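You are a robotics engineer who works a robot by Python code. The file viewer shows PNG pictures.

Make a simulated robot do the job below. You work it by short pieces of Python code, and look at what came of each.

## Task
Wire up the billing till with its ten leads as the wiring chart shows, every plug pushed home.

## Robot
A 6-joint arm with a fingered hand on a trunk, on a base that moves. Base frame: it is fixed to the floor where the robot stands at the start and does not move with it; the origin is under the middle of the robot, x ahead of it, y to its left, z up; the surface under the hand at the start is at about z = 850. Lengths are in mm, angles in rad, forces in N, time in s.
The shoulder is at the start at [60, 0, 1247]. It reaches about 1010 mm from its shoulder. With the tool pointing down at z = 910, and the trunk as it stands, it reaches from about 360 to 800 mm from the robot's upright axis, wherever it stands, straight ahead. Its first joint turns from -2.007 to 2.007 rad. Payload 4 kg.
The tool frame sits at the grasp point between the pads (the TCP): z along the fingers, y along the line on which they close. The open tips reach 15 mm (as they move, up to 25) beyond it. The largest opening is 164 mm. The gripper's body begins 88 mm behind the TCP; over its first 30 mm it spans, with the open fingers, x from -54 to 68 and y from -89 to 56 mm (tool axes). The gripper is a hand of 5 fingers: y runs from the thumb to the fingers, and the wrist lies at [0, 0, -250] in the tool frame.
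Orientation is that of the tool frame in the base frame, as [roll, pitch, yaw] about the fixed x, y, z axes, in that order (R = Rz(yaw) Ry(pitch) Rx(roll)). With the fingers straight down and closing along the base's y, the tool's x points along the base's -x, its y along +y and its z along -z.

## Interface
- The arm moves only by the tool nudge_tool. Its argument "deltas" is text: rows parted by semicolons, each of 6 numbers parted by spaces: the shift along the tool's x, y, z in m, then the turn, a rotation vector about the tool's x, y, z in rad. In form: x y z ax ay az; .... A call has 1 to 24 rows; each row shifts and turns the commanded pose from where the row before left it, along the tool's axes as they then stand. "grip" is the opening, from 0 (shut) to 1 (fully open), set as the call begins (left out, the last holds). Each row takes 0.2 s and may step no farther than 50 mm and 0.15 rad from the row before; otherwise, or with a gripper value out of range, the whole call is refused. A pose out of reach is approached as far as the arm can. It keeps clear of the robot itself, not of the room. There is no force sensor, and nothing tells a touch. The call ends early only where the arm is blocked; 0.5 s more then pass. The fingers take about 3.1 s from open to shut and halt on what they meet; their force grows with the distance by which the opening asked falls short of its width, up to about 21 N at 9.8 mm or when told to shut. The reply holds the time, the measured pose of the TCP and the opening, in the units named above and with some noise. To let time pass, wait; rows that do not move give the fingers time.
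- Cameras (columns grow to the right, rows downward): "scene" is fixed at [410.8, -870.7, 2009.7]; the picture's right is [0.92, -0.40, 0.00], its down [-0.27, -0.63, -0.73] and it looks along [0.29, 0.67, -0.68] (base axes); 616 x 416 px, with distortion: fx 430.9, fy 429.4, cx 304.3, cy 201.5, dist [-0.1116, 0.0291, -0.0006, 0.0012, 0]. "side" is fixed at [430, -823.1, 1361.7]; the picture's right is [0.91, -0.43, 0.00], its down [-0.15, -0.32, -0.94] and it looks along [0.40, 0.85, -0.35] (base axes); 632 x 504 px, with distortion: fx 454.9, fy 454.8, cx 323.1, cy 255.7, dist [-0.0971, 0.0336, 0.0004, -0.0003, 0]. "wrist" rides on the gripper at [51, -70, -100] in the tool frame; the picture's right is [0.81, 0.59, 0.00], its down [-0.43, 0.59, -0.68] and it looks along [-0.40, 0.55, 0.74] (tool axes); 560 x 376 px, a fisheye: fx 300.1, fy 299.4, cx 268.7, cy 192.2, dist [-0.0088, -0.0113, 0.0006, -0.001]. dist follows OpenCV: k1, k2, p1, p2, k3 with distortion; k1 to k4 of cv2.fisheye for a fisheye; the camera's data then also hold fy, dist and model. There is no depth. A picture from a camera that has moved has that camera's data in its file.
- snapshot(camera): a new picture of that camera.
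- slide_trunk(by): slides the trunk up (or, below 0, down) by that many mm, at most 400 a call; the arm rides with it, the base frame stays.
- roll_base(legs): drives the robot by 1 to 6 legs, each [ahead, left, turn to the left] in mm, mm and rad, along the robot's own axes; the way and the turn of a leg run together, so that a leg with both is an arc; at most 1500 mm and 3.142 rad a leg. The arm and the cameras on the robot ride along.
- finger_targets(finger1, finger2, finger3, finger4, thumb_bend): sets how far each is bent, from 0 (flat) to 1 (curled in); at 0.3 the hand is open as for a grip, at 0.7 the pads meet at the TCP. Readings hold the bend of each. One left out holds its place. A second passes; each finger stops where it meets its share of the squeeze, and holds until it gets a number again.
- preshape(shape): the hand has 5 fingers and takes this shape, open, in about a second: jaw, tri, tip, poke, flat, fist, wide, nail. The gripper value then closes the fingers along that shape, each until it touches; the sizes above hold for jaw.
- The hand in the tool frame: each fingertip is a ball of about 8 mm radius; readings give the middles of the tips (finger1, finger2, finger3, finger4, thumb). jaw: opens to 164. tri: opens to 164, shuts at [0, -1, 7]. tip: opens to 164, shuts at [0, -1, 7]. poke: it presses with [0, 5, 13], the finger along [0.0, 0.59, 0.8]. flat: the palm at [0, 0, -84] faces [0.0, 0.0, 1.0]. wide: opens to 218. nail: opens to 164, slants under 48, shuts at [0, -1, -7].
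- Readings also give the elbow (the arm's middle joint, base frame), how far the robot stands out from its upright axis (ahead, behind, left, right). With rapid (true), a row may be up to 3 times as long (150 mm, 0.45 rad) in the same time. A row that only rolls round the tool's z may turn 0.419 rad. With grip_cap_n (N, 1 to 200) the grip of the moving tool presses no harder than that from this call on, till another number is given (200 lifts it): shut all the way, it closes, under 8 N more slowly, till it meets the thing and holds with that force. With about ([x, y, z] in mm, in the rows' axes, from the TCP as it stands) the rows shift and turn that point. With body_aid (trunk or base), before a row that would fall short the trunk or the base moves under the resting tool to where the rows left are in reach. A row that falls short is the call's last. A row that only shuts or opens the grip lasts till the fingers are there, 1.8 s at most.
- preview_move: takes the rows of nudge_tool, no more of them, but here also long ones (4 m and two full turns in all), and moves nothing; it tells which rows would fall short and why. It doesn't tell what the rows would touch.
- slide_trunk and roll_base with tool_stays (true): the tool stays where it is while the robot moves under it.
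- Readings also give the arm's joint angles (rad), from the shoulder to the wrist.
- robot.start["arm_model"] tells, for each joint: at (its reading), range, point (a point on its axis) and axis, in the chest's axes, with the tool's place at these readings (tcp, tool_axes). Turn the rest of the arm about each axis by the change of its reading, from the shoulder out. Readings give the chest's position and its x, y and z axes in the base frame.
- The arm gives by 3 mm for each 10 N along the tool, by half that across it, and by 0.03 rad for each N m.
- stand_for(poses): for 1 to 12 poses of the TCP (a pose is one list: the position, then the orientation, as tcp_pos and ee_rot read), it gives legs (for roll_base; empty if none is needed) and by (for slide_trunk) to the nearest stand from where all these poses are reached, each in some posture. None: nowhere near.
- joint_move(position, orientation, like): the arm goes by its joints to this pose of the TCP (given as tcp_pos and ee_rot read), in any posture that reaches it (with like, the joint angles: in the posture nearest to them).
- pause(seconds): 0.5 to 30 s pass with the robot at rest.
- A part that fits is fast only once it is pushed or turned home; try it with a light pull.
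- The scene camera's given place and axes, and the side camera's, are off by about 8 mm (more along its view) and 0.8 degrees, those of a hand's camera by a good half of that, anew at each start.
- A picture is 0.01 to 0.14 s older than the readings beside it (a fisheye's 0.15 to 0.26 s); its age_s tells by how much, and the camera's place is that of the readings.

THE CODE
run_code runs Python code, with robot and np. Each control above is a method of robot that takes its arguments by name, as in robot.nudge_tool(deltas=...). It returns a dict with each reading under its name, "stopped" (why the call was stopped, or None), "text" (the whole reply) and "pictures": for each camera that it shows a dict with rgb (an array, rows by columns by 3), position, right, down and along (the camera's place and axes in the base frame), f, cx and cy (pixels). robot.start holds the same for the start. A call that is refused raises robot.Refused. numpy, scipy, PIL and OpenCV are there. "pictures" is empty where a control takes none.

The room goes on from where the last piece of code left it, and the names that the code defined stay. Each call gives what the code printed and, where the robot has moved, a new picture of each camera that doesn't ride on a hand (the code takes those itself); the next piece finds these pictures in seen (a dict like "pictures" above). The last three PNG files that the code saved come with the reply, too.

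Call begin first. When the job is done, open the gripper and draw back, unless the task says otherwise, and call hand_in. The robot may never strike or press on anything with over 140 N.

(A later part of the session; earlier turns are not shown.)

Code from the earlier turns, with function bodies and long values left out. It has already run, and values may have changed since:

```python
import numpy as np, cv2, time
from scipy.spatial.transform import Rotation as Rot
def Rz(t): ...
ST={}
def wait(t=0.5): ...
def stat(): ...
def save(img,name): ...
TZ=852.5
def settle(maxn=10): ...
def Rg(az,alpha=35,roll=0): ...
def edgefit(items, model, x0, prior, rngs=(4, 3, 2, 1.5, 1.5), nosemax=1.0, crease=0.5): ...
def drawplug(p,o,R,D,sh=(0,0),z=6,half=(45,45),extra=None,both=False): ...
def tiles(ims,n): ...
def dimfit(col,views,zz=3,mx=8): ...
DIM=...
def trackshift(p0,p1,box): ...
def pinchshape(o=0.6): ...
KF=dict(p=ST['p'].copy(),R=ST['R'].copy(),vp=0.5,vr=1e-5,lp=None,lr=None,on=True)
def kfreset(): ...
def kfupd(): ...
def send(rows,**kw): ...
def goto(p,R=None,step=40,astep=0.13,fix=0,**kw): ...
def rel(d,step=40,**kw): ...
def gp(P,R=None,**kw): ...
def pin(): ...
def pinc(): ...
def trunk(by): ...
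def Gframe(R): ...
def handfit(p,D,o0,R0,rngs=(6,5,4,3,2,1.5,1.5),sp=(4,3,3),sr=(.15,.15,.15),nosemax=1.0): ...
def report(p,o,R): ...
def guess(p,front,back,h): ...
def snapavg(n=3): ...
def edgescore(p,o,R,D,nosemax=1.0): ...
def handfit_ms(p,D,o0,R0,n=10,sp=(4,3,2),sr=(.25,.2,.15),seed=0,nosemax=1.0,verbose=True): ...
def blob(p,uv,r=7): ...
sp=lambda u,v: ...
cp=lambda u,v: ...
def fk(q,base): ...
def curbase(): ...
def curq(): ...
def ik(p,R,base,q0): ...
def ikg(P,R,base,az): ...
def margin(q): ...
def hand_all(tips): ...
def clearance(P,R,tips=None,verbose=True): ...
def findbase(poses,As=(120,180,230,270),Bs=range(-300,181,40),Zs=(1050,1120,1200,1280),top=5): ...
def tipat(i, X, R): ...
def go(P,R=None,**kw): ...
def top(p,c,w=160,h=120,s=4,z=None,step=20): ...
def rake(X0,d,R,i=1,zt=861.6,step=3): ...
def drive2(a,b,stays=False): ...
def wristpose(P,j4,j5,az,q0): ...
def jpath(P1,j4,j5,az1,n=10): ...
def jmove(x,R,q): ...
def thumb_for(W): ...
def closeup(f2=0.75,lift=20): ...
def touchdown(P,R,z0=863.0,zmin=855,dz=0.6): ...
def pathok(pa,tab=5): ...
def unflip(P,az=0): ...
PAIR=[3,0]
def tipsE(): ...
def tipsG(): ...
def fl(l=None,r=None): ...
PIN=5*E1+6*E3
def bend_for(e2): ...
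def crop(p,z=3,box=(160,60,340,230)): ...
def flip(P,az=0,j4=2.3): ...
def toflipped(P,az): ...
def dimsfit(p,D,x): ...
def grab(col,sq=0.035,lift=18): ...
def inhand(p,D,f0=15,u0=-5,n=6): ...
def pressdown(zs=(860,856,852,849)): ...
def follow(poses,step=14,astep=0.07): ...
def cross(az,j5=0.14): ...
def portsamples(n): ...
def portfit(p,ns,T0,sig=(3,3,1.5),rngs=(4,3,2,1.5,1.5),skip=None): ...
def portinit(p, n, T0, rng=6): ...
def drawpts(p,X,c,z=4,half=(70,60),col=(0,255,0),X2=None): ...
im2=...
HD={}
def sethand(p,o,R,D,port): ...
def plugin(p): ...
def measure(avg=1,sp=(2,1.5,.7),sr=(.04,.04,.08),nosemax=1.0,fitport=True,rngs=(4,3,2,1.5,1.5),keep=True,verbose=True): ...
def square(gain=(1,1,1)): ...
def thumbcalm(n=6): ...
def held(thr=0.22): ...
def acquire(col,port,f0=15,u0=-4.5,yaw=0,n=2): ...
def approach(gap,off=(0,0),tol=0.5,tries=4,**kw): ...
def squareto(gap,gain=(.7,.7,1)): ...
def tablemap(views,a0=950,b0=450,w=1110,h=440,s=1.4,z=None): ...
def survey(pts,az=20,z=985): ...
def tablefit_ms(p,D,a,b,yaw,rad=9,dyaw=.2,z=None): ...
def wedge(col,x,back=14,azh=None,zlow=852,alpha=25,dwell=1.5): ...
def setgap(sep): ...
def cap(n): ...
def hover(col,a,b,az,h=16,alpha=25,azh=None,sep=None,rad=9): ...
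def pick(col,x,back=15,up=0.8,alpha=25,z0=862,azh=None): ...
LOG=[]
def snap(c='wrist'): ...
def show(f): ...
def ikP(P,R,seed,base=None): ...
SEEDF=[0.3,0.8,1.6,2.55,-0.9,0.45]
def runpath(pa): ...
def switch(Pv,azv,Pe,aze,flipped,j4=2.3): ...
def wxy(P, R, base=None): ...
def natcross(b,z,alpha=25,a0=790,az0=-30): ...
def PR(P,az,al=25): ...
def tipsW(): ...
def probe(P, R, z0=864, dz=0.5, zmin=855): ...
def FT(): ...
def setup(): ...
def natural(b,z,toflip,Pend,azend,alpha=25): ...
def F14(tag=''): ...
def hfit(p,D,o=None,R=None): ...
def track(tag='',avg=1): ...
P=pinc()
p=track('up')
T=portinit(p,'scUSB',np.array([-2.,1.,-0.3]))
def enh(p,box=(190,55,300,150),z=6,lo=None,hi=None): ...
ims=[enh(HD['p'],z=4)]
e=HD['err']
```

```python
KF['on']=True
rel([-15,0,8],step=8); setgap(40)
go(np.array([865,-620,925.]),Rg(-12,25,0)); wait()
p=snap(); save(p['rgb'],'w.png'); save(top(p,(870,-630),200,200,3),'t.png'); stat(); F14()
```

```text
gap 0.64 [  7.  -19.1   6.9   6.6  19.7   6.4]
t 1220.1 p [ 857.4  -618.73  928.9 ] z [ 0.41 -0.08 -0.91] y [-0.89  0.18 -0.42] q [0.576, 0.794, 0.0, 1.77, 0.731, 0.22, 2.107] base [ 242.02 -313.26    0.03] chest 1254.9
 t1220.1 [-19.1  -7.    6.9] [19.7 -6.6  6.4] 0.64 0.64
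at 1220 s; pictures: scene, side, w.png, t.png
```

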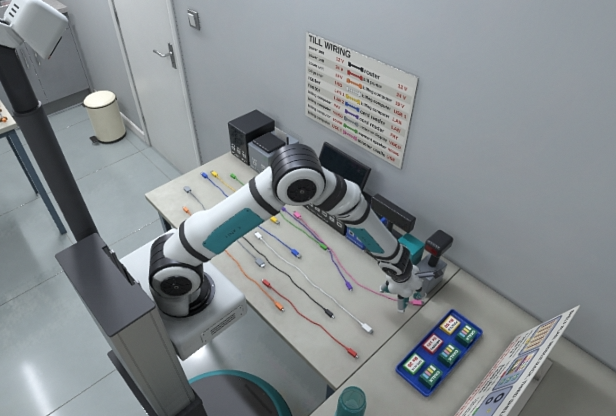

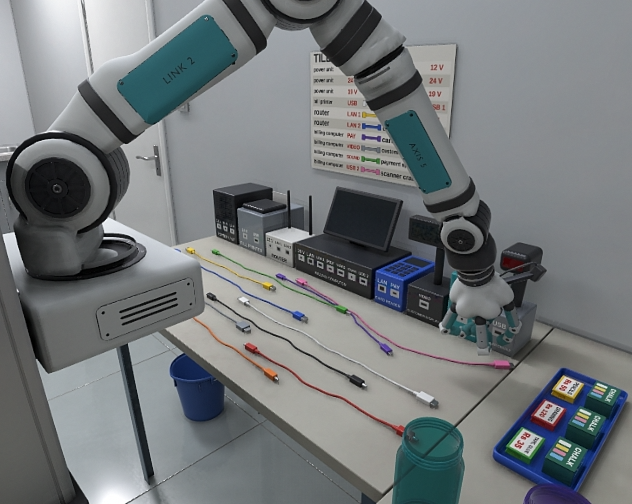

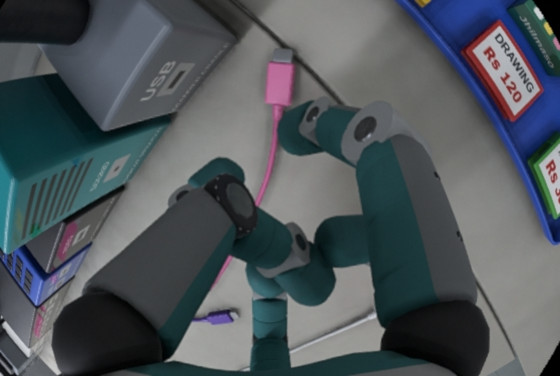

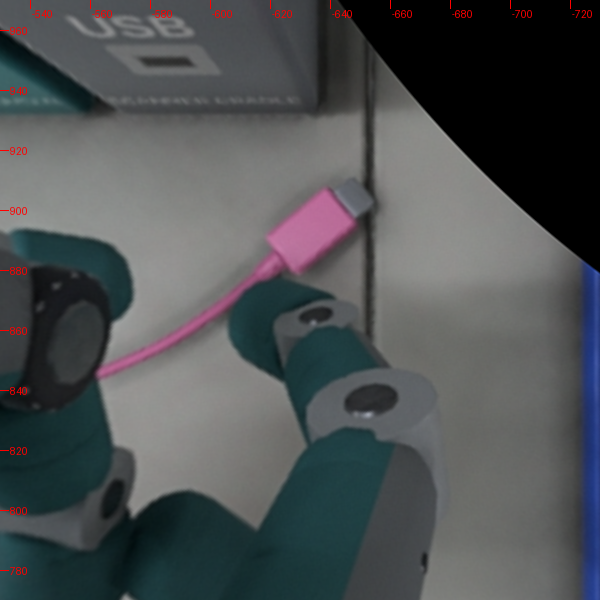

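```python
natural(-615,915,True,(872,-615,900),-45)
p,xp,im=hover('pink',901,-644,-51,azh=-47)
def scoop(col,x,back=14,azh=None,capn=14,up=0.5,num=1.0,alpha=25,lift=7):
    r=pick(col,x,back=back,up=up,azh=azh,alpha=alpha)
    cap(4); fl(0.70,0.70); settle(); F14('light')
    cap(capn); fl(num,num); settle(); F14('curl')
    rel([0,0,lift],step=4); wait(); F14('lift'); pc=snap()
    o,R,im=inhand(pc,DIM[col],back,-5,n=4); sethand(pc,o,R,DIM[col],None); HD['im']=im; HD.update(p=pc,o=o,R=R)
    print(pin()); held()
    return im
im2=scoop('pink',xp,back=15,azh=np.degrees(xp[2])+2)
save(tiles([im,im2[:450,:450]],2),'m.png'); stat()
```

```text
t 1225.3 p [ 866.38 -610.01  903.1 ] z [ 0.3 -0.3 -0.9] y [-0.64  0.64 -0.43] q [0.442, 0.857, 0.0, 1.74, 2.257, -0.202, 1.208] base [ 242.02 -313.26    0.03] chest 1254.9
gap 0.647 [  7.6 -19.5   7.2   7.6  18.2   7. ]
plug [ 902.57 -644.78] -50.854999738297316 score 0.41
Traceback (most recent call last):
  File "code121", line 11, in <module>
    im2=scoop('pink',xp,back=15,azh=np.degrees(xp[2])+2)
  File "code121", line 4, in scoop
    r=pick(col,x,back=back,up=up,azh=azh,alpha=alpha)
  File "code90", line 13, in pick
    z=touchdown(P,R,z0=z0,dz=0.5); rel([0,0,up]); wait(); pa=snap(); print(tipsE())
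  File "code48", line 3, in touchdown
    if clearance([P[0],P[1],860],R,verbose=False)<3: raise RuntimeError('clear')
                                                     ^^^^^^^^^^^^^^^^^^^^^^^^^^^
RuntimeError: clear
at 1230 s; pictures: scene, side
```

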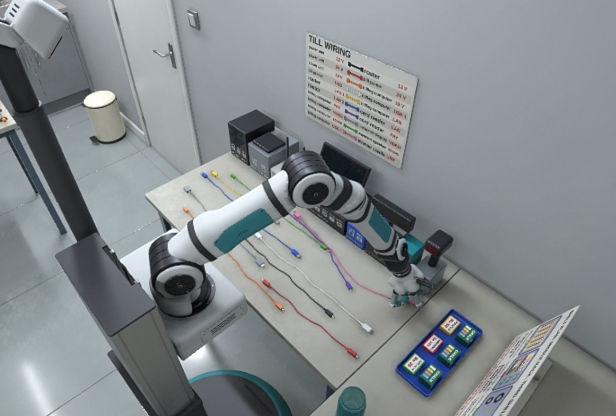

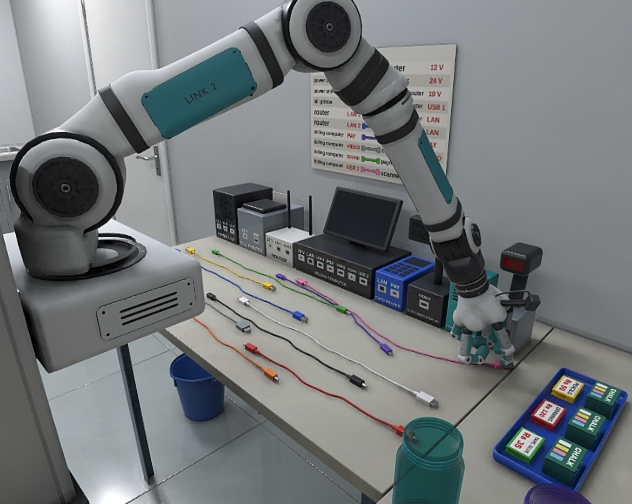

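```python
for azh in (-49,-45,-42):
    P=np.array([xp[0]-16*np.cos(xp[2]),xp[1]-16*np.sin(xp[2]),862])
    print(azh,clearance(P,Rg(azh,25,0)), ikP(P,Rg(azh,25,0),SEEDF))
im2=scoop('pink',xp,back=16,azh=-43)
save(im2,'m.png'); stat()
```

```text
clear [(0.9, 'sc', 'f4'), (26.3, 'spk', 'f4'), (28.9, 'scpole', 'f4')] table f1,f2,f3,f4,th,cam [  1.7   7.2   8.3   1.5  23.4 123.2]
-49 0.9 [ 0.45  1.    1.57  2.31 -0.24  1.21]
clear [(3.7, 'sc', 'f4'), (25.7, 'spk', 'f4'), (31.7, 'scpole', 'f4')] table f1,f2,f3,f4,th,cam [  1.7   7.2   8.3   1.5  23.4 123.2]
-45 3.7 [ 0.46  1.    1.58  2.36 -0.21  1.09]
clear [(6.0, 'sc', 'f4'), (25.3, 'spk', 'f4'), (34.0, 'scpole', 'f4')] table f1,f2,f3,f4,th,cam [  1.7   7.2   8.3   1.5  23.4 123.2]
-42 6.0 [ 0.47  0.99  1.59  2.42 -0.18  0.98]
touch at 859.5 read 860.2 [-0.9  0.2 -1.8 -1.4  0.6 -0.5]
[  7.1 -19.3   5.7   5.5  19.8   4.9]
front centre rel pinch (f,l,u) [15.96 -0.47 -3.71] roll,pitch(down+),yaw [ 0.1   0.09 -7.34]
light t1243.3 [-16.7  -5.8   7.3] [14.4 -4.9  6.9] 0.65 0.66
curl t1245.7 [-16.5  -4.2   6.1] [13.4 -3.3  4.6] 0.66 0.68
lift t1246.9 [-15.6  -3.8   5.8] [13.4 -3.3  4.6] 0.66 0.68
0.36 front centre rel pinch (f,l,u) [13.66  0.37 -4.13] roll,pitch(down+),yaw [-2.52  0.75 -4.52]
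0.13 front centre rel pinch (f,l,u) [18.72 -0.09 -3.65] roll,pitch(down+),yaw [ 0.04  3.02 -2.23]
0.13 front centre rel pinch (f,l,u) [18.72 -0.06 -3.71] roll,pitch(down+),yaw [ 0.18  3.25 -2.18]
[ 893.41 -634.69  867.98]
t 1246.9 p [ 888.27 -629.83  871.3 ] z [ 0.31 -0.29 -0.91] y [-0.66  0.62 -0.42] q [0.463, 0.974, 0.0, 1.607, 2.372, -0.192, 1.049] base [ 242.02 -313.26    0.03] chest 1254.7
at 1247 s; pictures: scene, side, m.png
```

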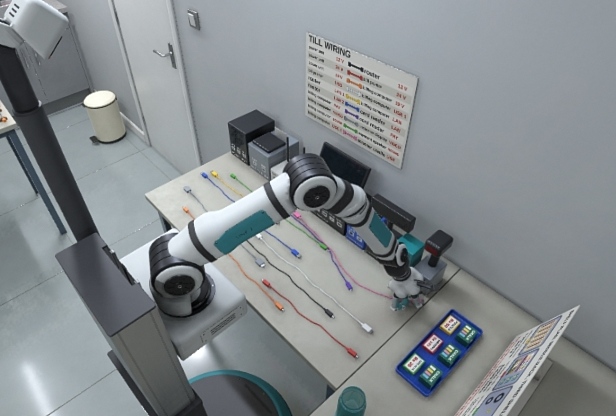

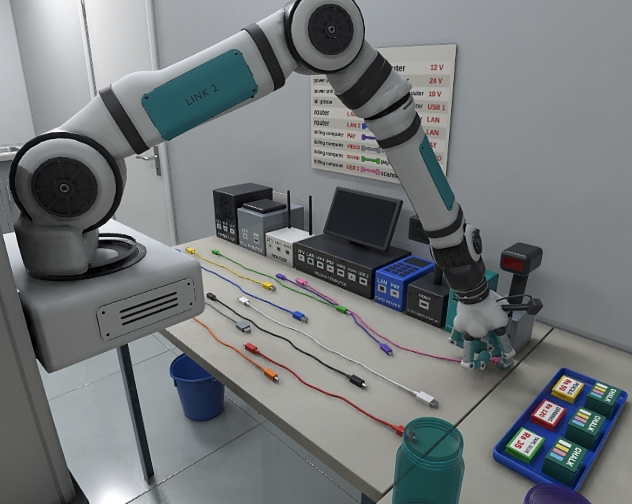

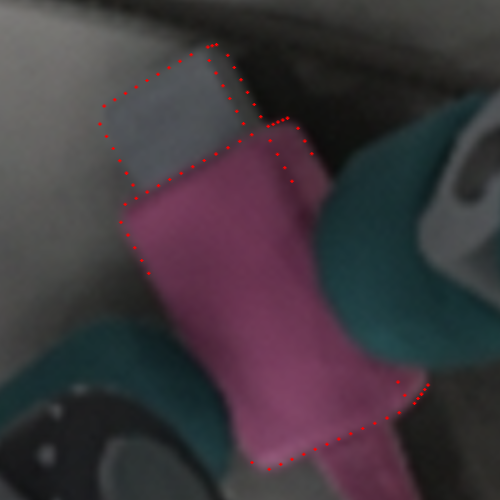

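```python
ims=[]
follow([PR((870,-622,872),-48),PR((800,-598,874),-66),PR((725,-560,878),-84)],step=9,astep=0.05); wait()
p=track('carry'); stat()
xw,imw,sc=tablefit_ms(p,DIM['white'],709,-598.5,np.radians(-91),rad=5); print(xw,sc)
save(p['rgb'],'w.png'); save(imw,'m.png')
```

```text
0.35 front centre rel pinch (f,l,u) [13.37 -0.72 -3.73] roll,pitch(down+),yaw [-3.2   0.01 -4.42]
carry t1252.3 [-15.6  -3.8   5.8] [13.4 -3.3  4.6] 0.66 0.68
t 1252.3 p [ 724.48 -554.39  881.2 ] z [ 0.05 -0.42 -0.9 ] y [-0.1   0.9  -0.43] q [0.332, 0.764, 0.0, 2.072, 1.843, -0.414, 2.391] base [ 242.02 -313.26    0.03] chest 1253.8
[ 707.03 -598.67   -1.57] 0.4082386735954068
at 1252 s; pictures: scene, side, w.png, m.png
```

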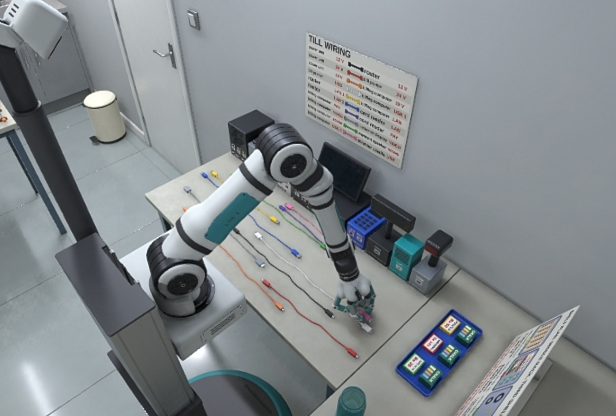

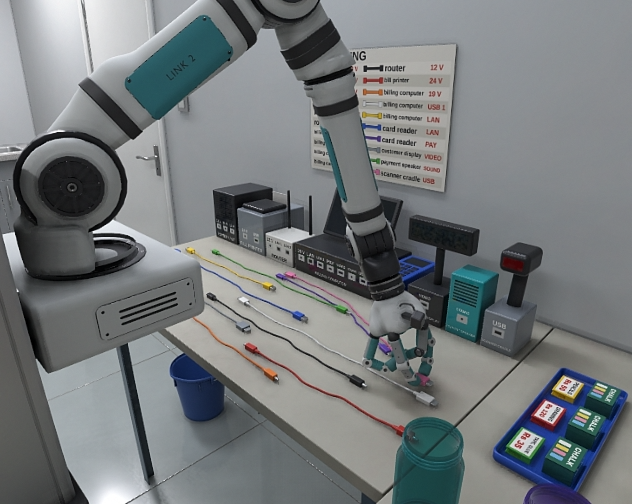

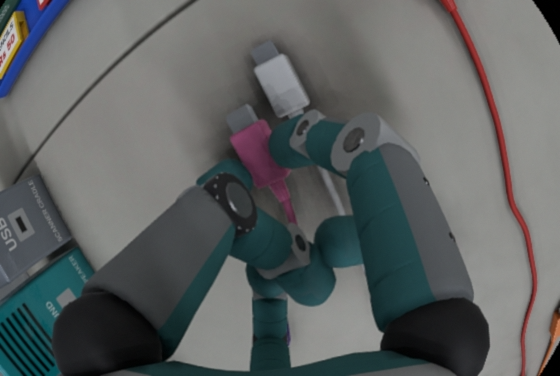

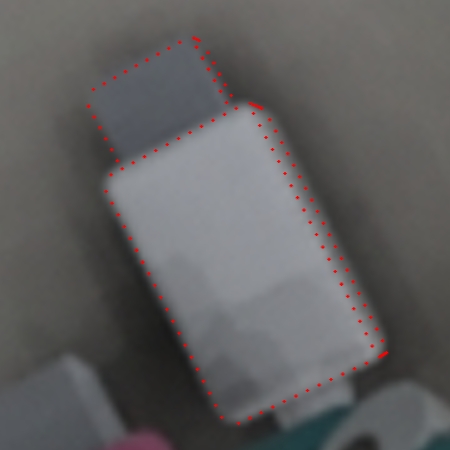

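```python
def plugG():
    # plug pose in the tool frame
    p=LOG[-1]; o,R=plugin(p)
    return p['Rt'].T@(o-p['tcp']), p['Rt'].T@R
def poseforplug(o,az,alpha=25):
    ot,Rt=plugG()
    G=Rg(0,25,0); d=G@Rt[:,0]; yw=np.degrees(np.arctan2(d[1],d[0]))
    R=Rg(az-yw,alpha,0)
    return np.array(o,float)-R@ot, R
def putdown(xw,ztop,H,press=0.5,shift=0):
    az=np.degrees(xw[2]); o=np.array([xw[0]+shift*np.cos(xw[2]),xw[1]+shift*np.sin(xw[2]),ztop+H/2])
    x,R=poseforplug(o,az)
    goto(np.r_[KF['p'][:2],max(KF['p'][2],x[2]+8)],step=6)
    goto(x+[0,0,8],R,step=7,astep=0.05,fix=1); wait(); p1=track('above')
    goto(x+[0,0,2],R,step=3); rel([0,0,-2-press],step=1.3); wait(); p2=track('down'); print(pin())
    return p1,p2
ims=[]
putdown([707.3,-598.6,np.radians(-90)],852.3+7.6,7.6)
setgap(36.5); p=track('open')
save(tiles(ims,3),'c.png')
```

```text
0.34 front centre rel pinch (f,l,u) [11.82  0.11 -4.03] roll,pitch(down+),yaw [-2.53  0.02 -5.26]
above t1254.9 [-15.6  -3.8   5.8] [13.4 -3.3  4.6] 0.66 0.68
0.34 front centre rel pinch (f,l,u) [14.86  1.14 -3.62] roll,pitch(down+),yaw [-1.89  2.4  -5.24]
down t1256.9 [-15.6  -3.8   5.8] [13.4 -3.3  4.6] 0.66 0.68
[ 706.75 -583.35  869.28]
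gap 0.648 [  7.4 -19.    6.4   6.5  20.1   5.9]
0.07 front centre rel pinch (f,l,u) [16.53 -1.74 -2.62] roll,pitch(down+),yaw [ 0.13  1.33 -3.98]
open t1259.4 [-19.   -7.4   6.4] [20.1 -6.5  5.9] 0.64 0.64
at 1259 s; pictures: scene, side, c.png
```

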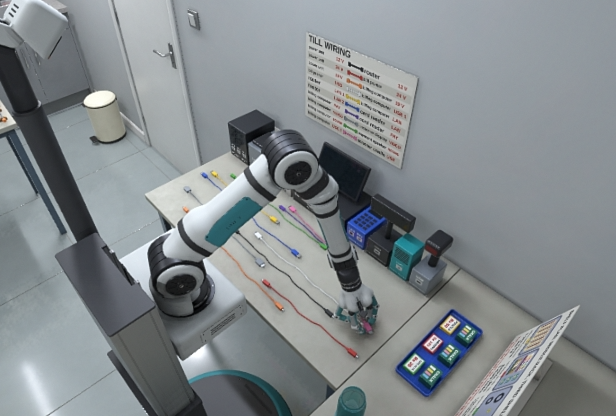

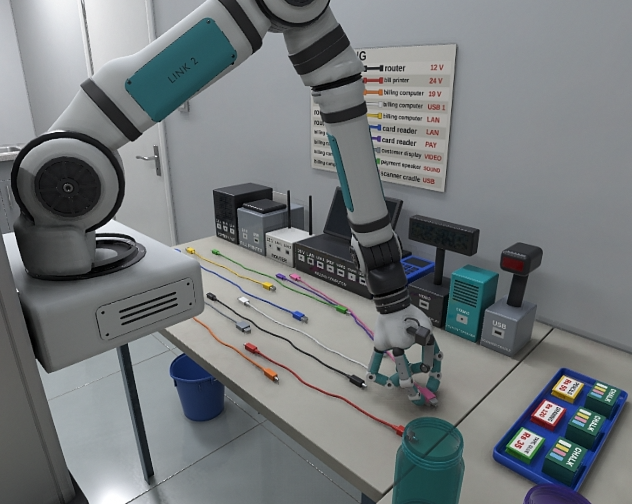

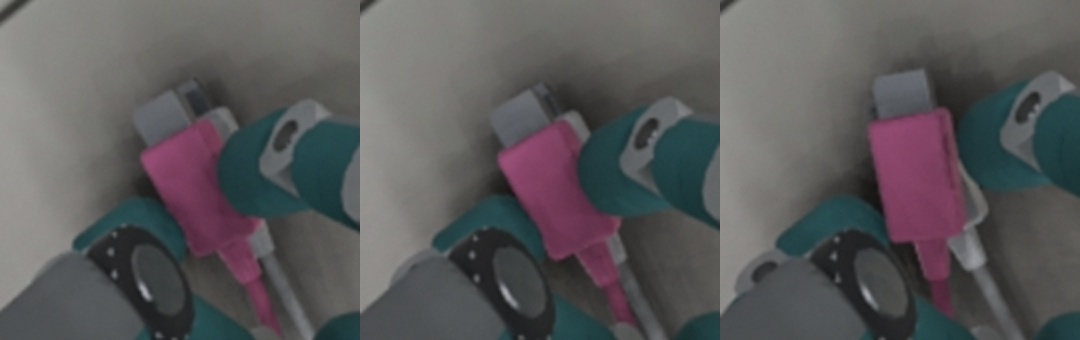

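```python
x,im,sc=tablefit_ms(p,DIM['pink'],702,-600,np.radians(-108),rad=6,z=TZ+7.6); print(x,np.degrees(x[2]),sc); save(im,'m.png'); print(pin(),pinc(),tipsW())
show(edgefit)
```

```text
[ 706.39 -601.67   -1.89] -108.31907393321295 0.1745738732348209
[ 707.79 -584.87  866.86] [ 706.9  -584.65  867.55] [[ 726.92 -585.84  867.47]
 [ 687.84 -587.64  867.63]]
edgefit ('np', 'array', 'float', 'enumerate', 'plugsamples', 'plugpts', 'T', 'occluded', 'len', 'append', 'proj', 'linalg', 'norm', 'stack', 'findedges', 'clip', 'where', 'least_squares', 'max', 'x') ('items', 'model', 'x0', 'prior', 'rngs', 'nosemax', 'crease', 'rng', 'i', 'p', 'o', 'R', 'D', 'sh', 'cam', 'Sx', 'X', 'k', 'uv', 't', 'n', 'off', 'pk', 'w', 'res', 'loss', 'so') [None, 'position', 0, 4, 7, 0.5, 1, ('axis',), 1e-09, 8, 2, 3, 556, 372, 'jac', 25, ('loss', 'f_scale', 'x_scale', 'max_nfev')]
at 1259 s; pictures: m.png
```

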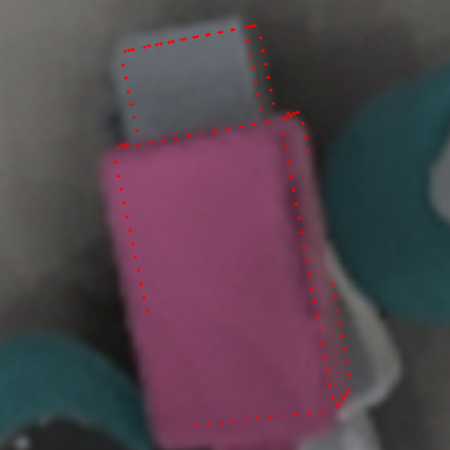

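```python
def zfit(p,D,a,b,az,zb,rad=6,dyaw=0.2):
    global TZ
    old=TZ; TZ=zb
    try: return tablefit_ms(p,D,a,b,az,rad=rad,dyaw=dyaw)
    finally: TZ=old
x,im,sc=zfit(p,DIM['pink'],702,-600,np.radians(-108),TZ+7.6); print(x,np.degrees(x[2]),sc); save(im,'m.png')
```

```text
[ 704.36 -601.97   -1.9 ] -109.04006665740422 0.24867369404208325
at 1259 s; pictures: m.png
```

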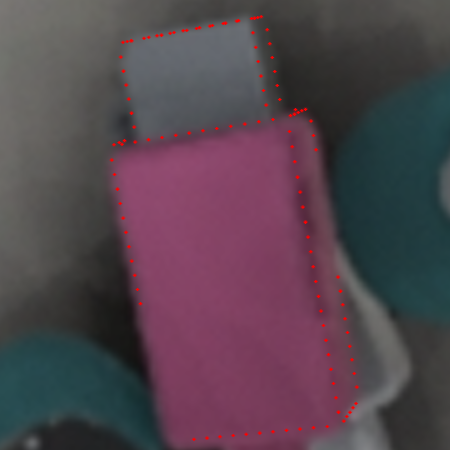

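```python
azp=np.radians(-108.5); o_=np.array([705.,-602,852.3+7.6+3.8])
def tipmid(): return np.array([np.array(ST['r']['fingertips'][i]) for i in PAIR]).mean(0)
def regrip(o_,azp,azh,back=15,dz=1.3,alpha=32,capn=20,num=0.8,col='pink'):
    R=Rg(azh,alpha,0); C=o_-back*np.array([np.cos(azp),np.sin(azp),0])+[0,0,dz]
    tm=np.array([0,-5.,7.]); x=C-R@tm
    print(clearance(x+R@PIN,R))
    goto(x,R,step=2,astep=0.05,fix=1); wait(); pa=snap(); F14('down'); print(tipsW())
    cap(4); fl(0.70,0.70); settle(); F14('light'); pb=snap()
    cap(capn); fl(num,num); settle(); F14('sq'); pc=snap()
    rel([0,0,8],step=3); wait(); pd=snap(); F14('lift')
    o,Rp=handfit_ms(pd,DIM[col],o_+[0,0,8],Rz(azp),n=8,sp=(3,3,1.5),sr=(0.06,0.06,0.15))[:2]
    sethand(pd,o,Rp,DIM[col],None); HD.update(p=pd,o=o,R=Rp)
    return tiles([crop(q,2) for q in (pa,pb,pc,pd)],4), drawplug(pd,o,Rp,DIM[col],z=5,half=(50,50))
a_,b_=regrip(o_,azp,-109)
save(a_,'c.png'); save(b_,'m.png'); stat()
```

```text
clear [(148.8, 'spk', 'wrist'), (153.5, 'dhead', 'wrist'), (156.0, 'sc', 'f3')] table f1,f2,f3,f4,th,cam [  6.2   5.1   6.2   6.3  23.3 128. ]
148.8
down t1262.7 [-19.   -7.4   6.4] [20.1 -6.5  5.9] 0.64 0.64
[[ 726.91 -596.67  866.83]
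 [ 690.3  -582.89  866.63]]
light t1266.6 [-14.5  -5.    7.9] [15.8 -5.   8.1] 0.66 0.65
sq t1268.9 [-13.6  -3.5   6.8] [15.6 -2.8  7.2] 0.67 0.67
lift t1270.3 [-13.6  -3.5   6.8] [15.6 -2.8  7.2] 0.67 0.67
0.32 front centre rel pinch (f,l,u) [13.98  0.16 -0.22] roll,pitch(down+),yaw [ 0.42 10.02  1.69]
0.31 front centre rel pinch (f,l,u) [13.97  0.16 -0.24] roll,pitch(down+),yaw [ 0.46 10.07  1.7 ]
0.31 front centre rel pinch (f,l,u) [13.97  0.16 -0.23] roll,pitch(down+),yaw [ 0.43 10.07  1.71]
t 1270.3 p [ 711.42 -580.86  875.8 ] z [-0.17 -0.5  -0.85] y [ 0.28  0.8  -0.53] q [0.321, 0.862, 0.0, 1.916, 2.112, -0.66, 2.536] base [ 242.02 -313.26    0.03] chest 1253.8
at 1270 s; pictures: scene, side, c.png, m.png
```

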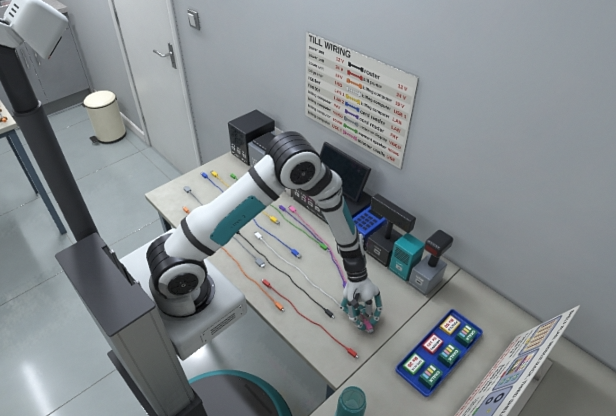

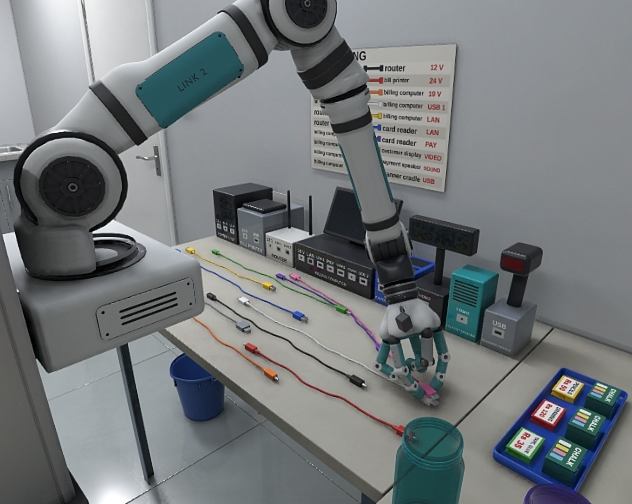

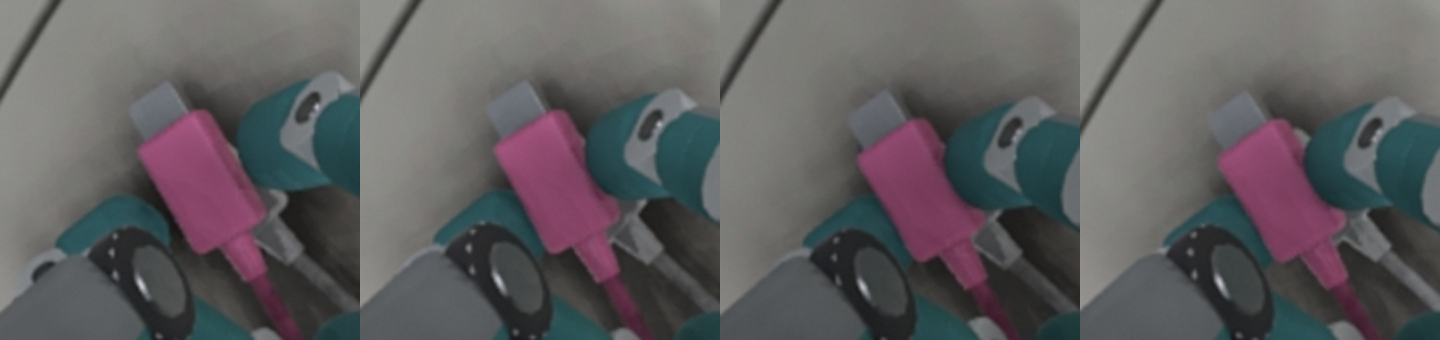

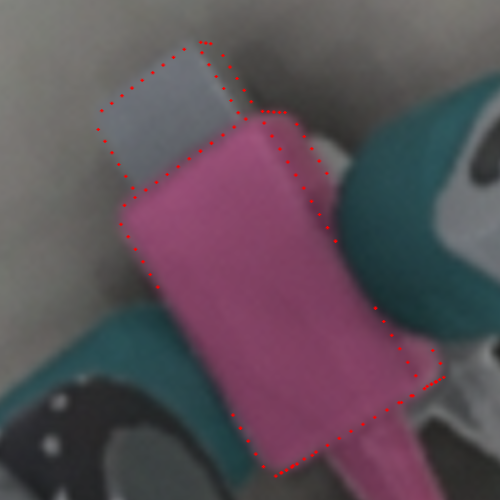

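```python
ims=[]
rel([0,0,22],step=6); wait(); p=track('up'); w1=p['rgb']
follow([PR((770,-590,900),-80,32),PR((810,-595,900),-50,32)],step=12,astep=0.07); wait(); p=track('mid'); stat()
print(natcross(-597,900,32))
save(tiles(ims,2),'c.png'); save(tiles([w1,p['rgb']],2),'w.png')
```

```text
0.32 front centre rel pinch (f,l,u) [14.03  0.08 -1.46] roll,pitch(down+),yaw [-0.75  8.18  0.9 ]
up t1271.9 [-13.6  -3.5   6.8] [15.6 -2.8  7.2] 0.67 0.67
0.45 front centre rel pinch (f,l,u) [13.75  0.81 -1.71] roll,pitch(down+),yaw [-3.05  6.34  0.57]
mid t1276.1 [-13.6  -3.5   6.8] [15.6 -2.8  7.2] 0.67 0.67
t 1276.1 p [ 805.91 -588.14  902.9 ] z [ 0.34 -0.41 -0.85] y [-0.55  0.65 -0.53] q [0.408, 0.77, 0.0, 2.014, 1.047, -0.29, 2.534] base [ 242.02 -313.26    0.03] chest 1253.8
(array([ 931.58, -597.  ,  900.  ]), np.float64(-24.110136131303165), np.float64(1.4133144895805702e-18))
at 1276 s; pictures: scene, side, c.png, w.png
```

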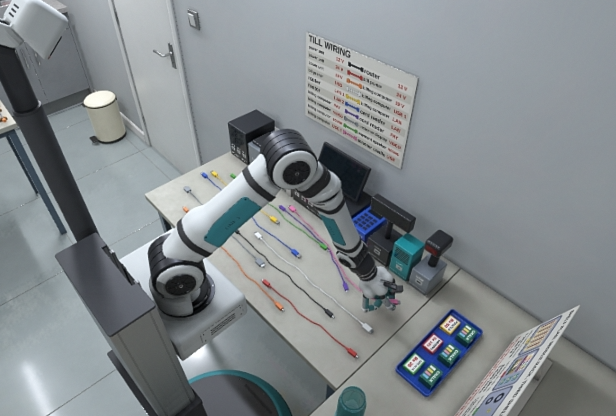

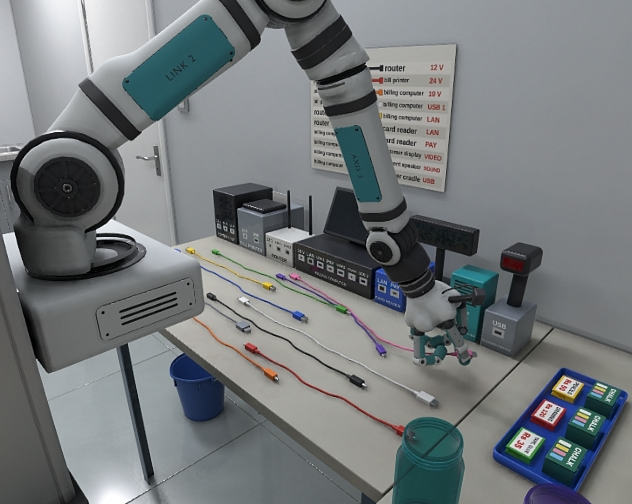

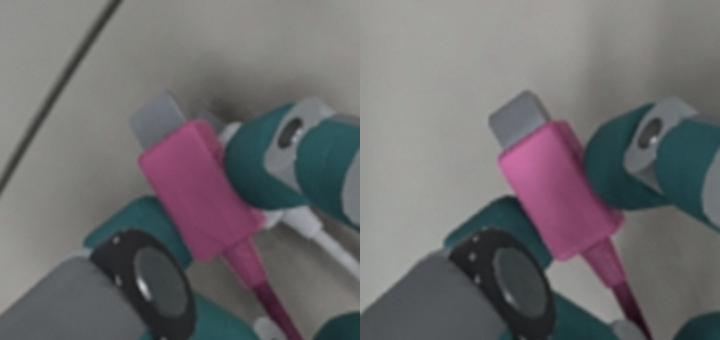

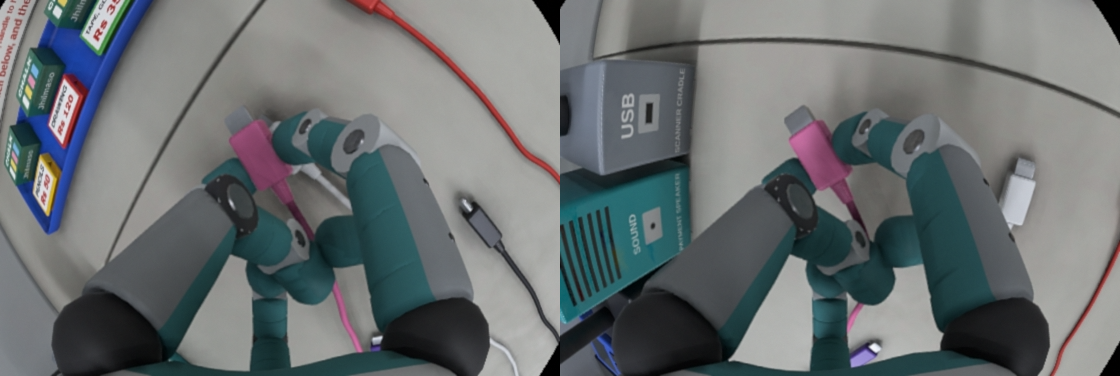

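```python
follow([PR((830,-596,903),-44,25)],step=12,astep=0.06)
natural(-597,903,False,(870,-600,900),-8)
ims=[]
go(np.array([893.,-601.5,897]),Rg(0,32,0),step=8,astep=0.05); wait()
p=snapavg(3); o0,R0=plugin(p)
o,R=handfit_ms(p,HD['D'],o0,R0,n=6,sp=(2,2,2.5),sr=(0.06,0.06,0.08))[:2]; sethand(p,o,R,HD['D'],'scUSB')
HD['T']=np.array(portinit(p,'scUSB',np.array([-2.6,0.9,-0.3]),rng=4)); print(HD['T'])
measure(avg=3); stat(); F14()
save(HD['im'],'m.png'); save(enh(HD['p'],box=(170,30,330,170),z=5),'e.png')
```

```text
t 1280.9 p [ 864.1  -599.57  904.6 ] z [ 0.42 -0.07 -0.91] y [-0.9   0.13 -0.42] q [0.55, 0.845, 0.0, 1.763, 0.899, 0.199, 1.902] base [ 242.02 -313.26    0.03] chest 1255.0
0.41 front centre rel pinch (f,l,u) [14.06  0.32 -1.4 ] roll,pitch(down+),yaw [-8.19  5.26 -0.36]
0.41 front centre rel pinch (f,l,u) [14.06  0.32 -1.4 ] roll,pitch(down+),yaw [-8.2   5.27 -0.36]
0.41 front centre rel pinch (f,l,u) [14.06  0.33 -1.42] roll,pitch(down+),yaw [-8.17  5.24 -0.36]
[-3.  -0.1 -0.3]
nose-port [-16.7    1.68   3.58] ray-err 3.14 rpy [-9.2 -2.4 -0.3] moved [ 0.  -0.   0.1] T [-3.1 -0.3 -0.4] res 0.19
t 1284.8 p [ 887.  -601.   899.6] z [ 0.53  0.   -0.85] y [-0.85  0.   -0.53] q [0.586, 0.895, 0.0, 1.731, 1.491, 0.29, 1.168] base [ 242.02 -313.26    0.03] chest 1255.0
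 t1284.8 [-13.6  -3.5   6.8] [15.6 -2.8  7.2] 0.67 0.67
at 1285 s; pictures: scene, side, m.png, e.png
```

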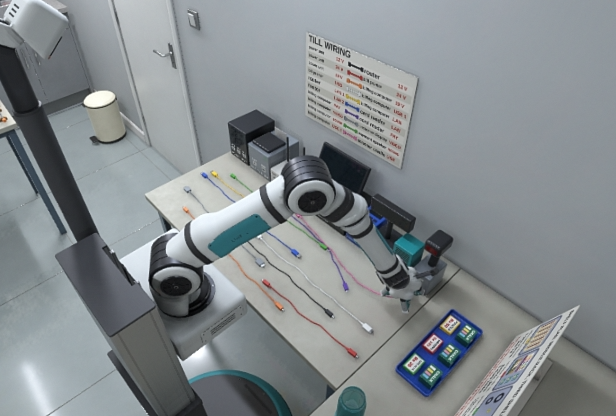

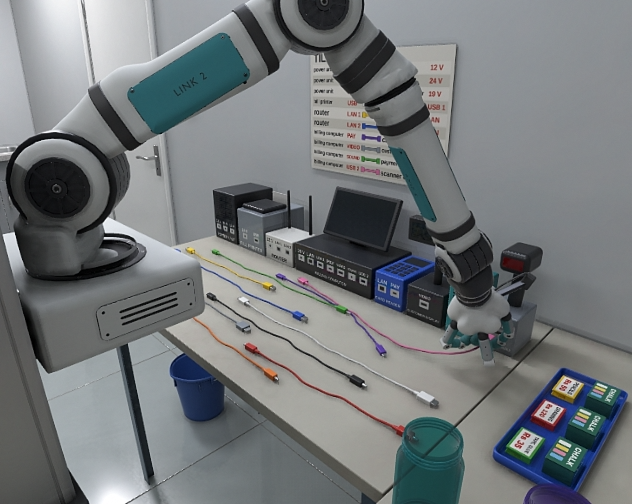

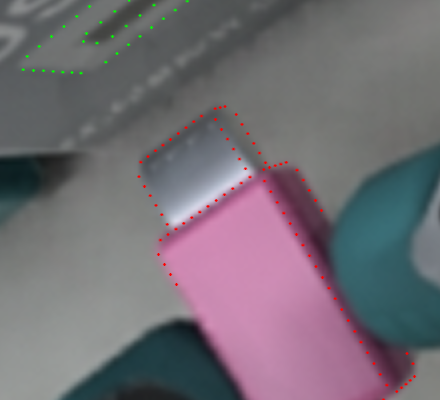

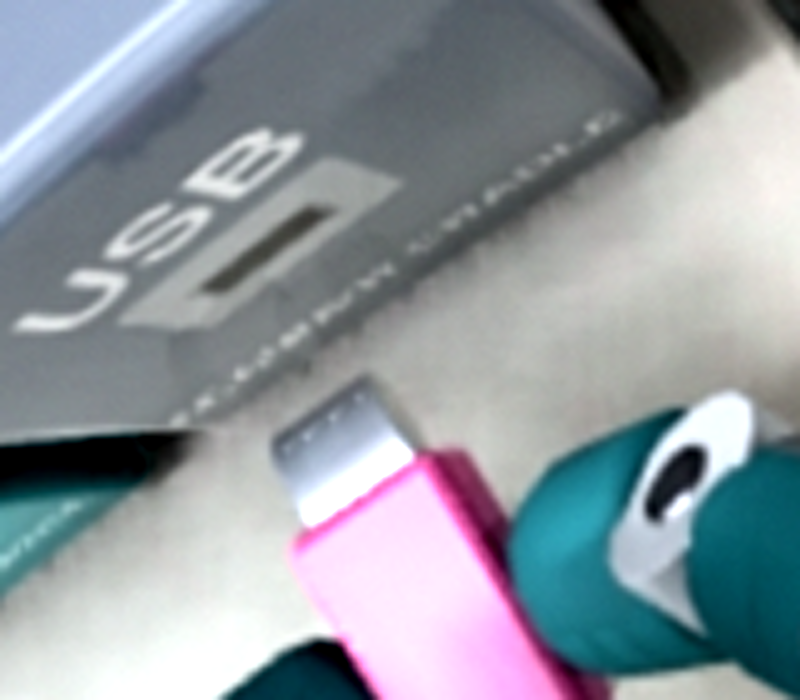

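```python
ims=[]
squareto(10,gain=(0.9,0.9,1)); ims.append(HD['im'])
squareto(6); ims.append(HD['im'])
approach(3); ims.append(HD['im']); F14(); stat()
measure(avg=3)
save(tiles(ims,3),'m.png'); save(enh(HD['p'],box=(190,50,320,160),z=7),'e.png')
```

```text
nose-port [-10.96  -0.7    0.48] ray-err -0.50 rpy [-1.7 -1.4 -0.4] moved [0.1 0.1 0. ] T [-2.5  1.2 -0.3] res 0.11
nose-port [-5.95  0.73  0.14] ray-err 0.79 rpy [-0.5 -0.1  0.1] moved [-0.   0.   0.1] T [-2.7  1.  -0.3] res 0.07
nose-port [-2.87 -0.38 -0.03] ray-err -0.39 rpy [-0.9 -0.9 -0. ] moved [ 0.1 -0.  -0. ] T [-2.6  1.  -0.3] res 0.08
 t1288.8 [-13.6  -3.5   6.8] [15.6 -2.8  7.2] 0.67 0.67
t 1288.8 p [ 900.89 -604.9   895.7 ] z [ 0.48  0.15 -0.86] y [-0.88  0.07 -0.48] q [0.618, 0.967, 0.0, 1.564, 1.033, 0.473, 1.676] base [ 242.02 -313.26    0.03] chest 1255.0
nose-port [-2.71 -0.47 -0.01] ray-err -0.48 rpy [-1.1 -1.4 -0.4] moved [ 0.   0.  -0.1] T [-2.7  1.  -0.3] res 0.06
at 1290 s; pictures: scene, side, m.png, e.png
```

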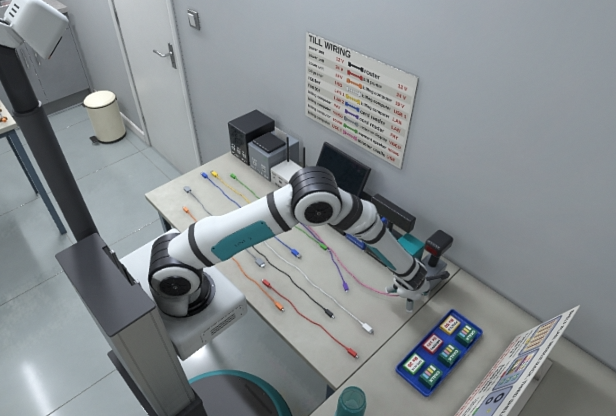

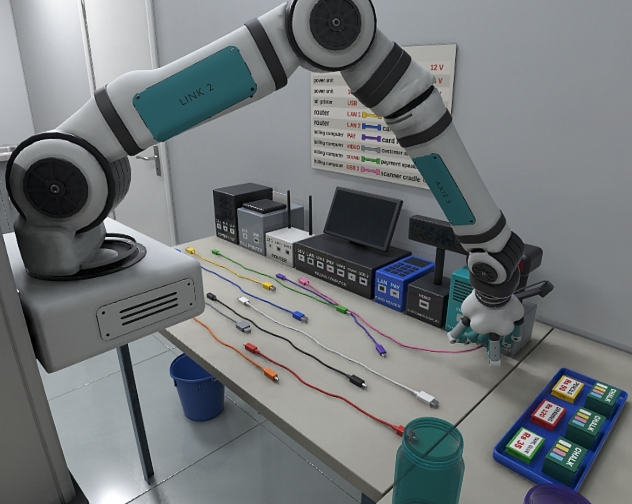

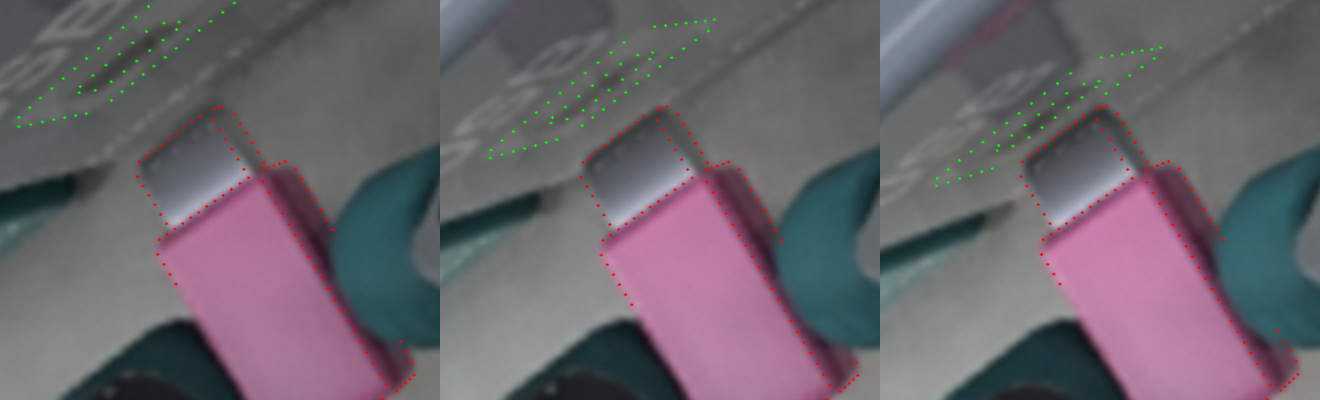

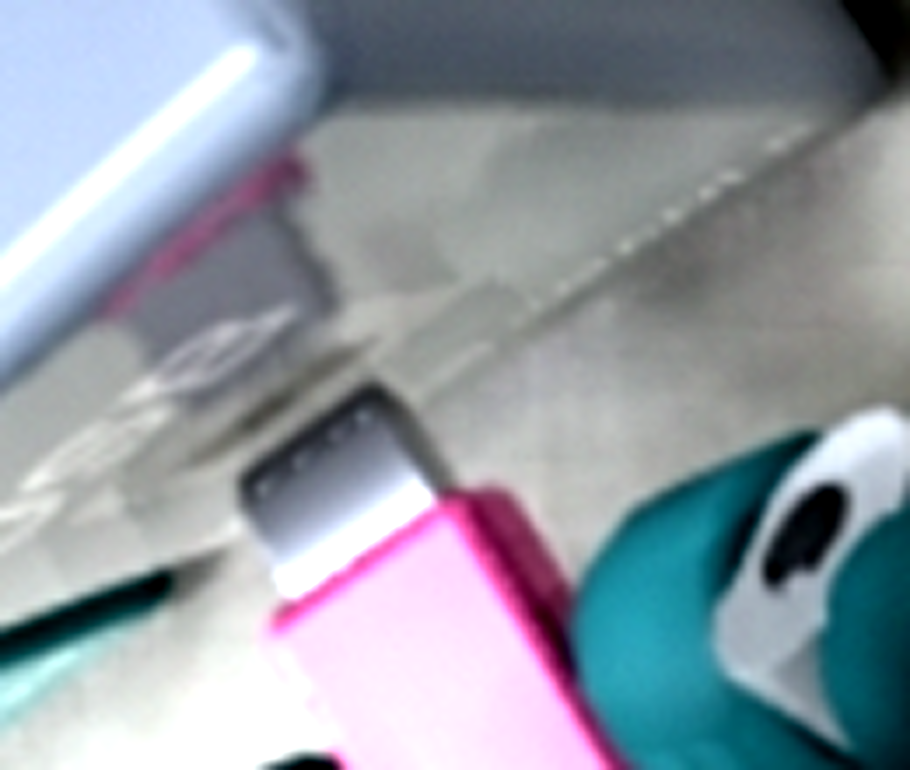

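```python
KF['on']=False
def step(d,fitport=False,avg=1):
    rel(d,step=2); wait(); measure(avg=avg,fitport=fitport); F14(); print('  lag',(pinc()-pin()).round(1))
    ims.append(enh(HD['p'],box=(190,50,320,160),z=3))
ims=[]
step([1.5,0.4,0],True)
tot=0
for k in range(4):
    step([1.2,0,0]); tot+=HD['moved'][0]
    if tot<-0.5: break
save(tiles(ims,3),'m.png')
```

```text
nose-port [ 1.35  0.74 -0.89] ray-err 0.38 rpy [-0.5  0.5  0.5] moved [-0.2  0.   0.1] T [-3.7  0.  -0.3] res 0.00
 t1290.7 [-13.6  -3.5   6.8] [15.6 -2.8  7.2] 0.67 0.67
  lag [-0.1  0.6  0.4]
nose-port [-2.07 -0.51 -1.3 ] ray-err -1.04 rpy [-0.   0.4  0.3] moved [-0.3  0.2 -0.2] T [-3.1  0.5 -0.3] res 0.00
 t1291.6 [-14.3  -1.4   5.5] [13.6 -3.9  7.2] 0.67 0.67
  lag [1.  2.  0.6]
nose-port [-0.14 -0.72 -0.76] ray-err -1.03 rpy [-0.5 -0.3 -1.1] moved [-0.9 -0.5 -0. ] T [-3.1  0.5 -0.3] res 0.00
 t1292.5 [-14.3  -1.4   5.5] [13.5 -3.4  6.3] 0.67 0.67
  lag [-0.1  0.2 -1.7]
at 1293 s; pictures: scene, side, m.png
```

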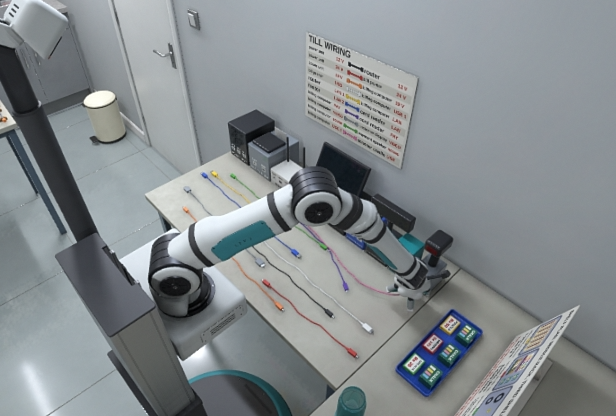

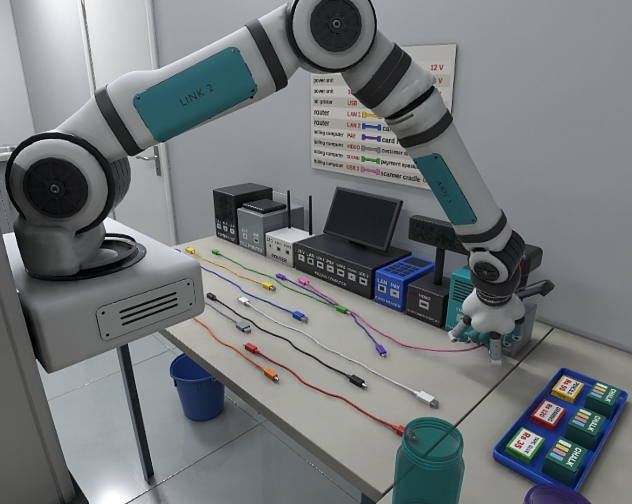

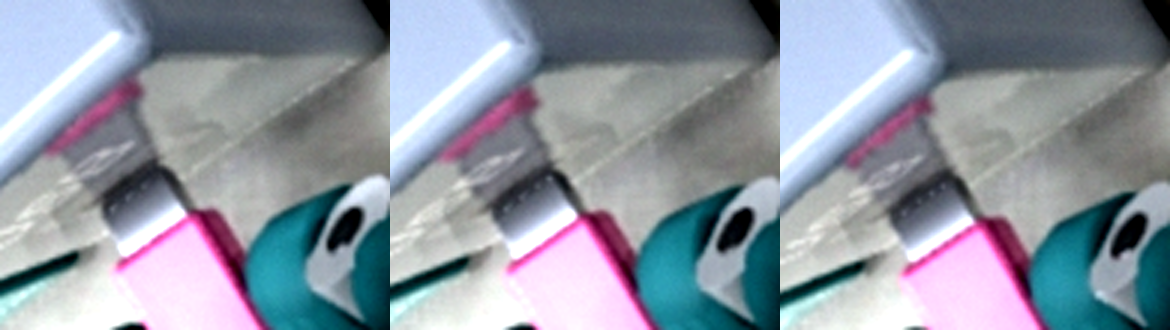

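```python
ims=[]
def fG():
    ot,Rt=plugG(); G=Rg(0,25,0); return (G@(ot-PIN)).round(2), np.degrees(Rot.from_matrix(G@Rt).as_euler('xyz')).round(1)
print(fG())
ray=HD['p']['position']-HD['N']; ray/=ray[2]; print(ray)
for d in (1.2,1.2,-1.2,-1.2,-1.2,-1.2):
    step([0,ray[1]*d,d]); print('   ',fG())
    if fG()[0][0]>13.6: break
save(tiles(ims,3),'m.png')
```

```text
(array([13.28,  0.8 , -2.57]), array([-10.1,   3.4,  -1.5]))
[-0.19 -0.59  1.  ]
nose-port [ 0.13 -1.89  0.31] ray-err -1.76 rpy [-0.7  0.5 -1.4] moved [-0.4 -0.1 -0.2] T [-3.1  0.5 -0.3] res 0.00
 t1293.5 [-14.2  -1.3   6.2] [14.1 -1.6  5.4] 0.67 0.67
  lag [-0.4  0.2 -0.9]
    (array([13.25,  0.58, -1.71]), array([-10.4,   4. ,  -1.9]))
nose-port [-0.15 -0.92  1.41] ray-err -0.35 rpy [-1.2  0.1 -1.4] moved [ 0.5  0.2 -0.5] T [-3.1  0.5 -0.3] res 0.00
 t1294.5 [-14.2  -1.3   6.2] [14.1 -1.6  5.4] 0.67 0.67
  lag [-0.6  0.6 -0.4]
    (array([12.83,  2.69, -1.72]), array([-10.9,   3.7,  -1.9]))
nose-port [ 0.27  0.09 -0.31] ray-err -0.04 rpy [-1.2 -0.7 -1.1] moved [-0.   0.2  0.4] T [-3.1  0.5 -0.3] res 0.00
 t1295.6 [-14.2  -1.3   6.2] [14.8 -3.   5.8] 0.67 0.67
  lag [-0.1  0.4 -0.1]
    (array([13.66,  2.69, -2.12]), array([-10.8,   3. ,  -1.4]))
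at 1296 s; pictures: scene, side, m.png
```

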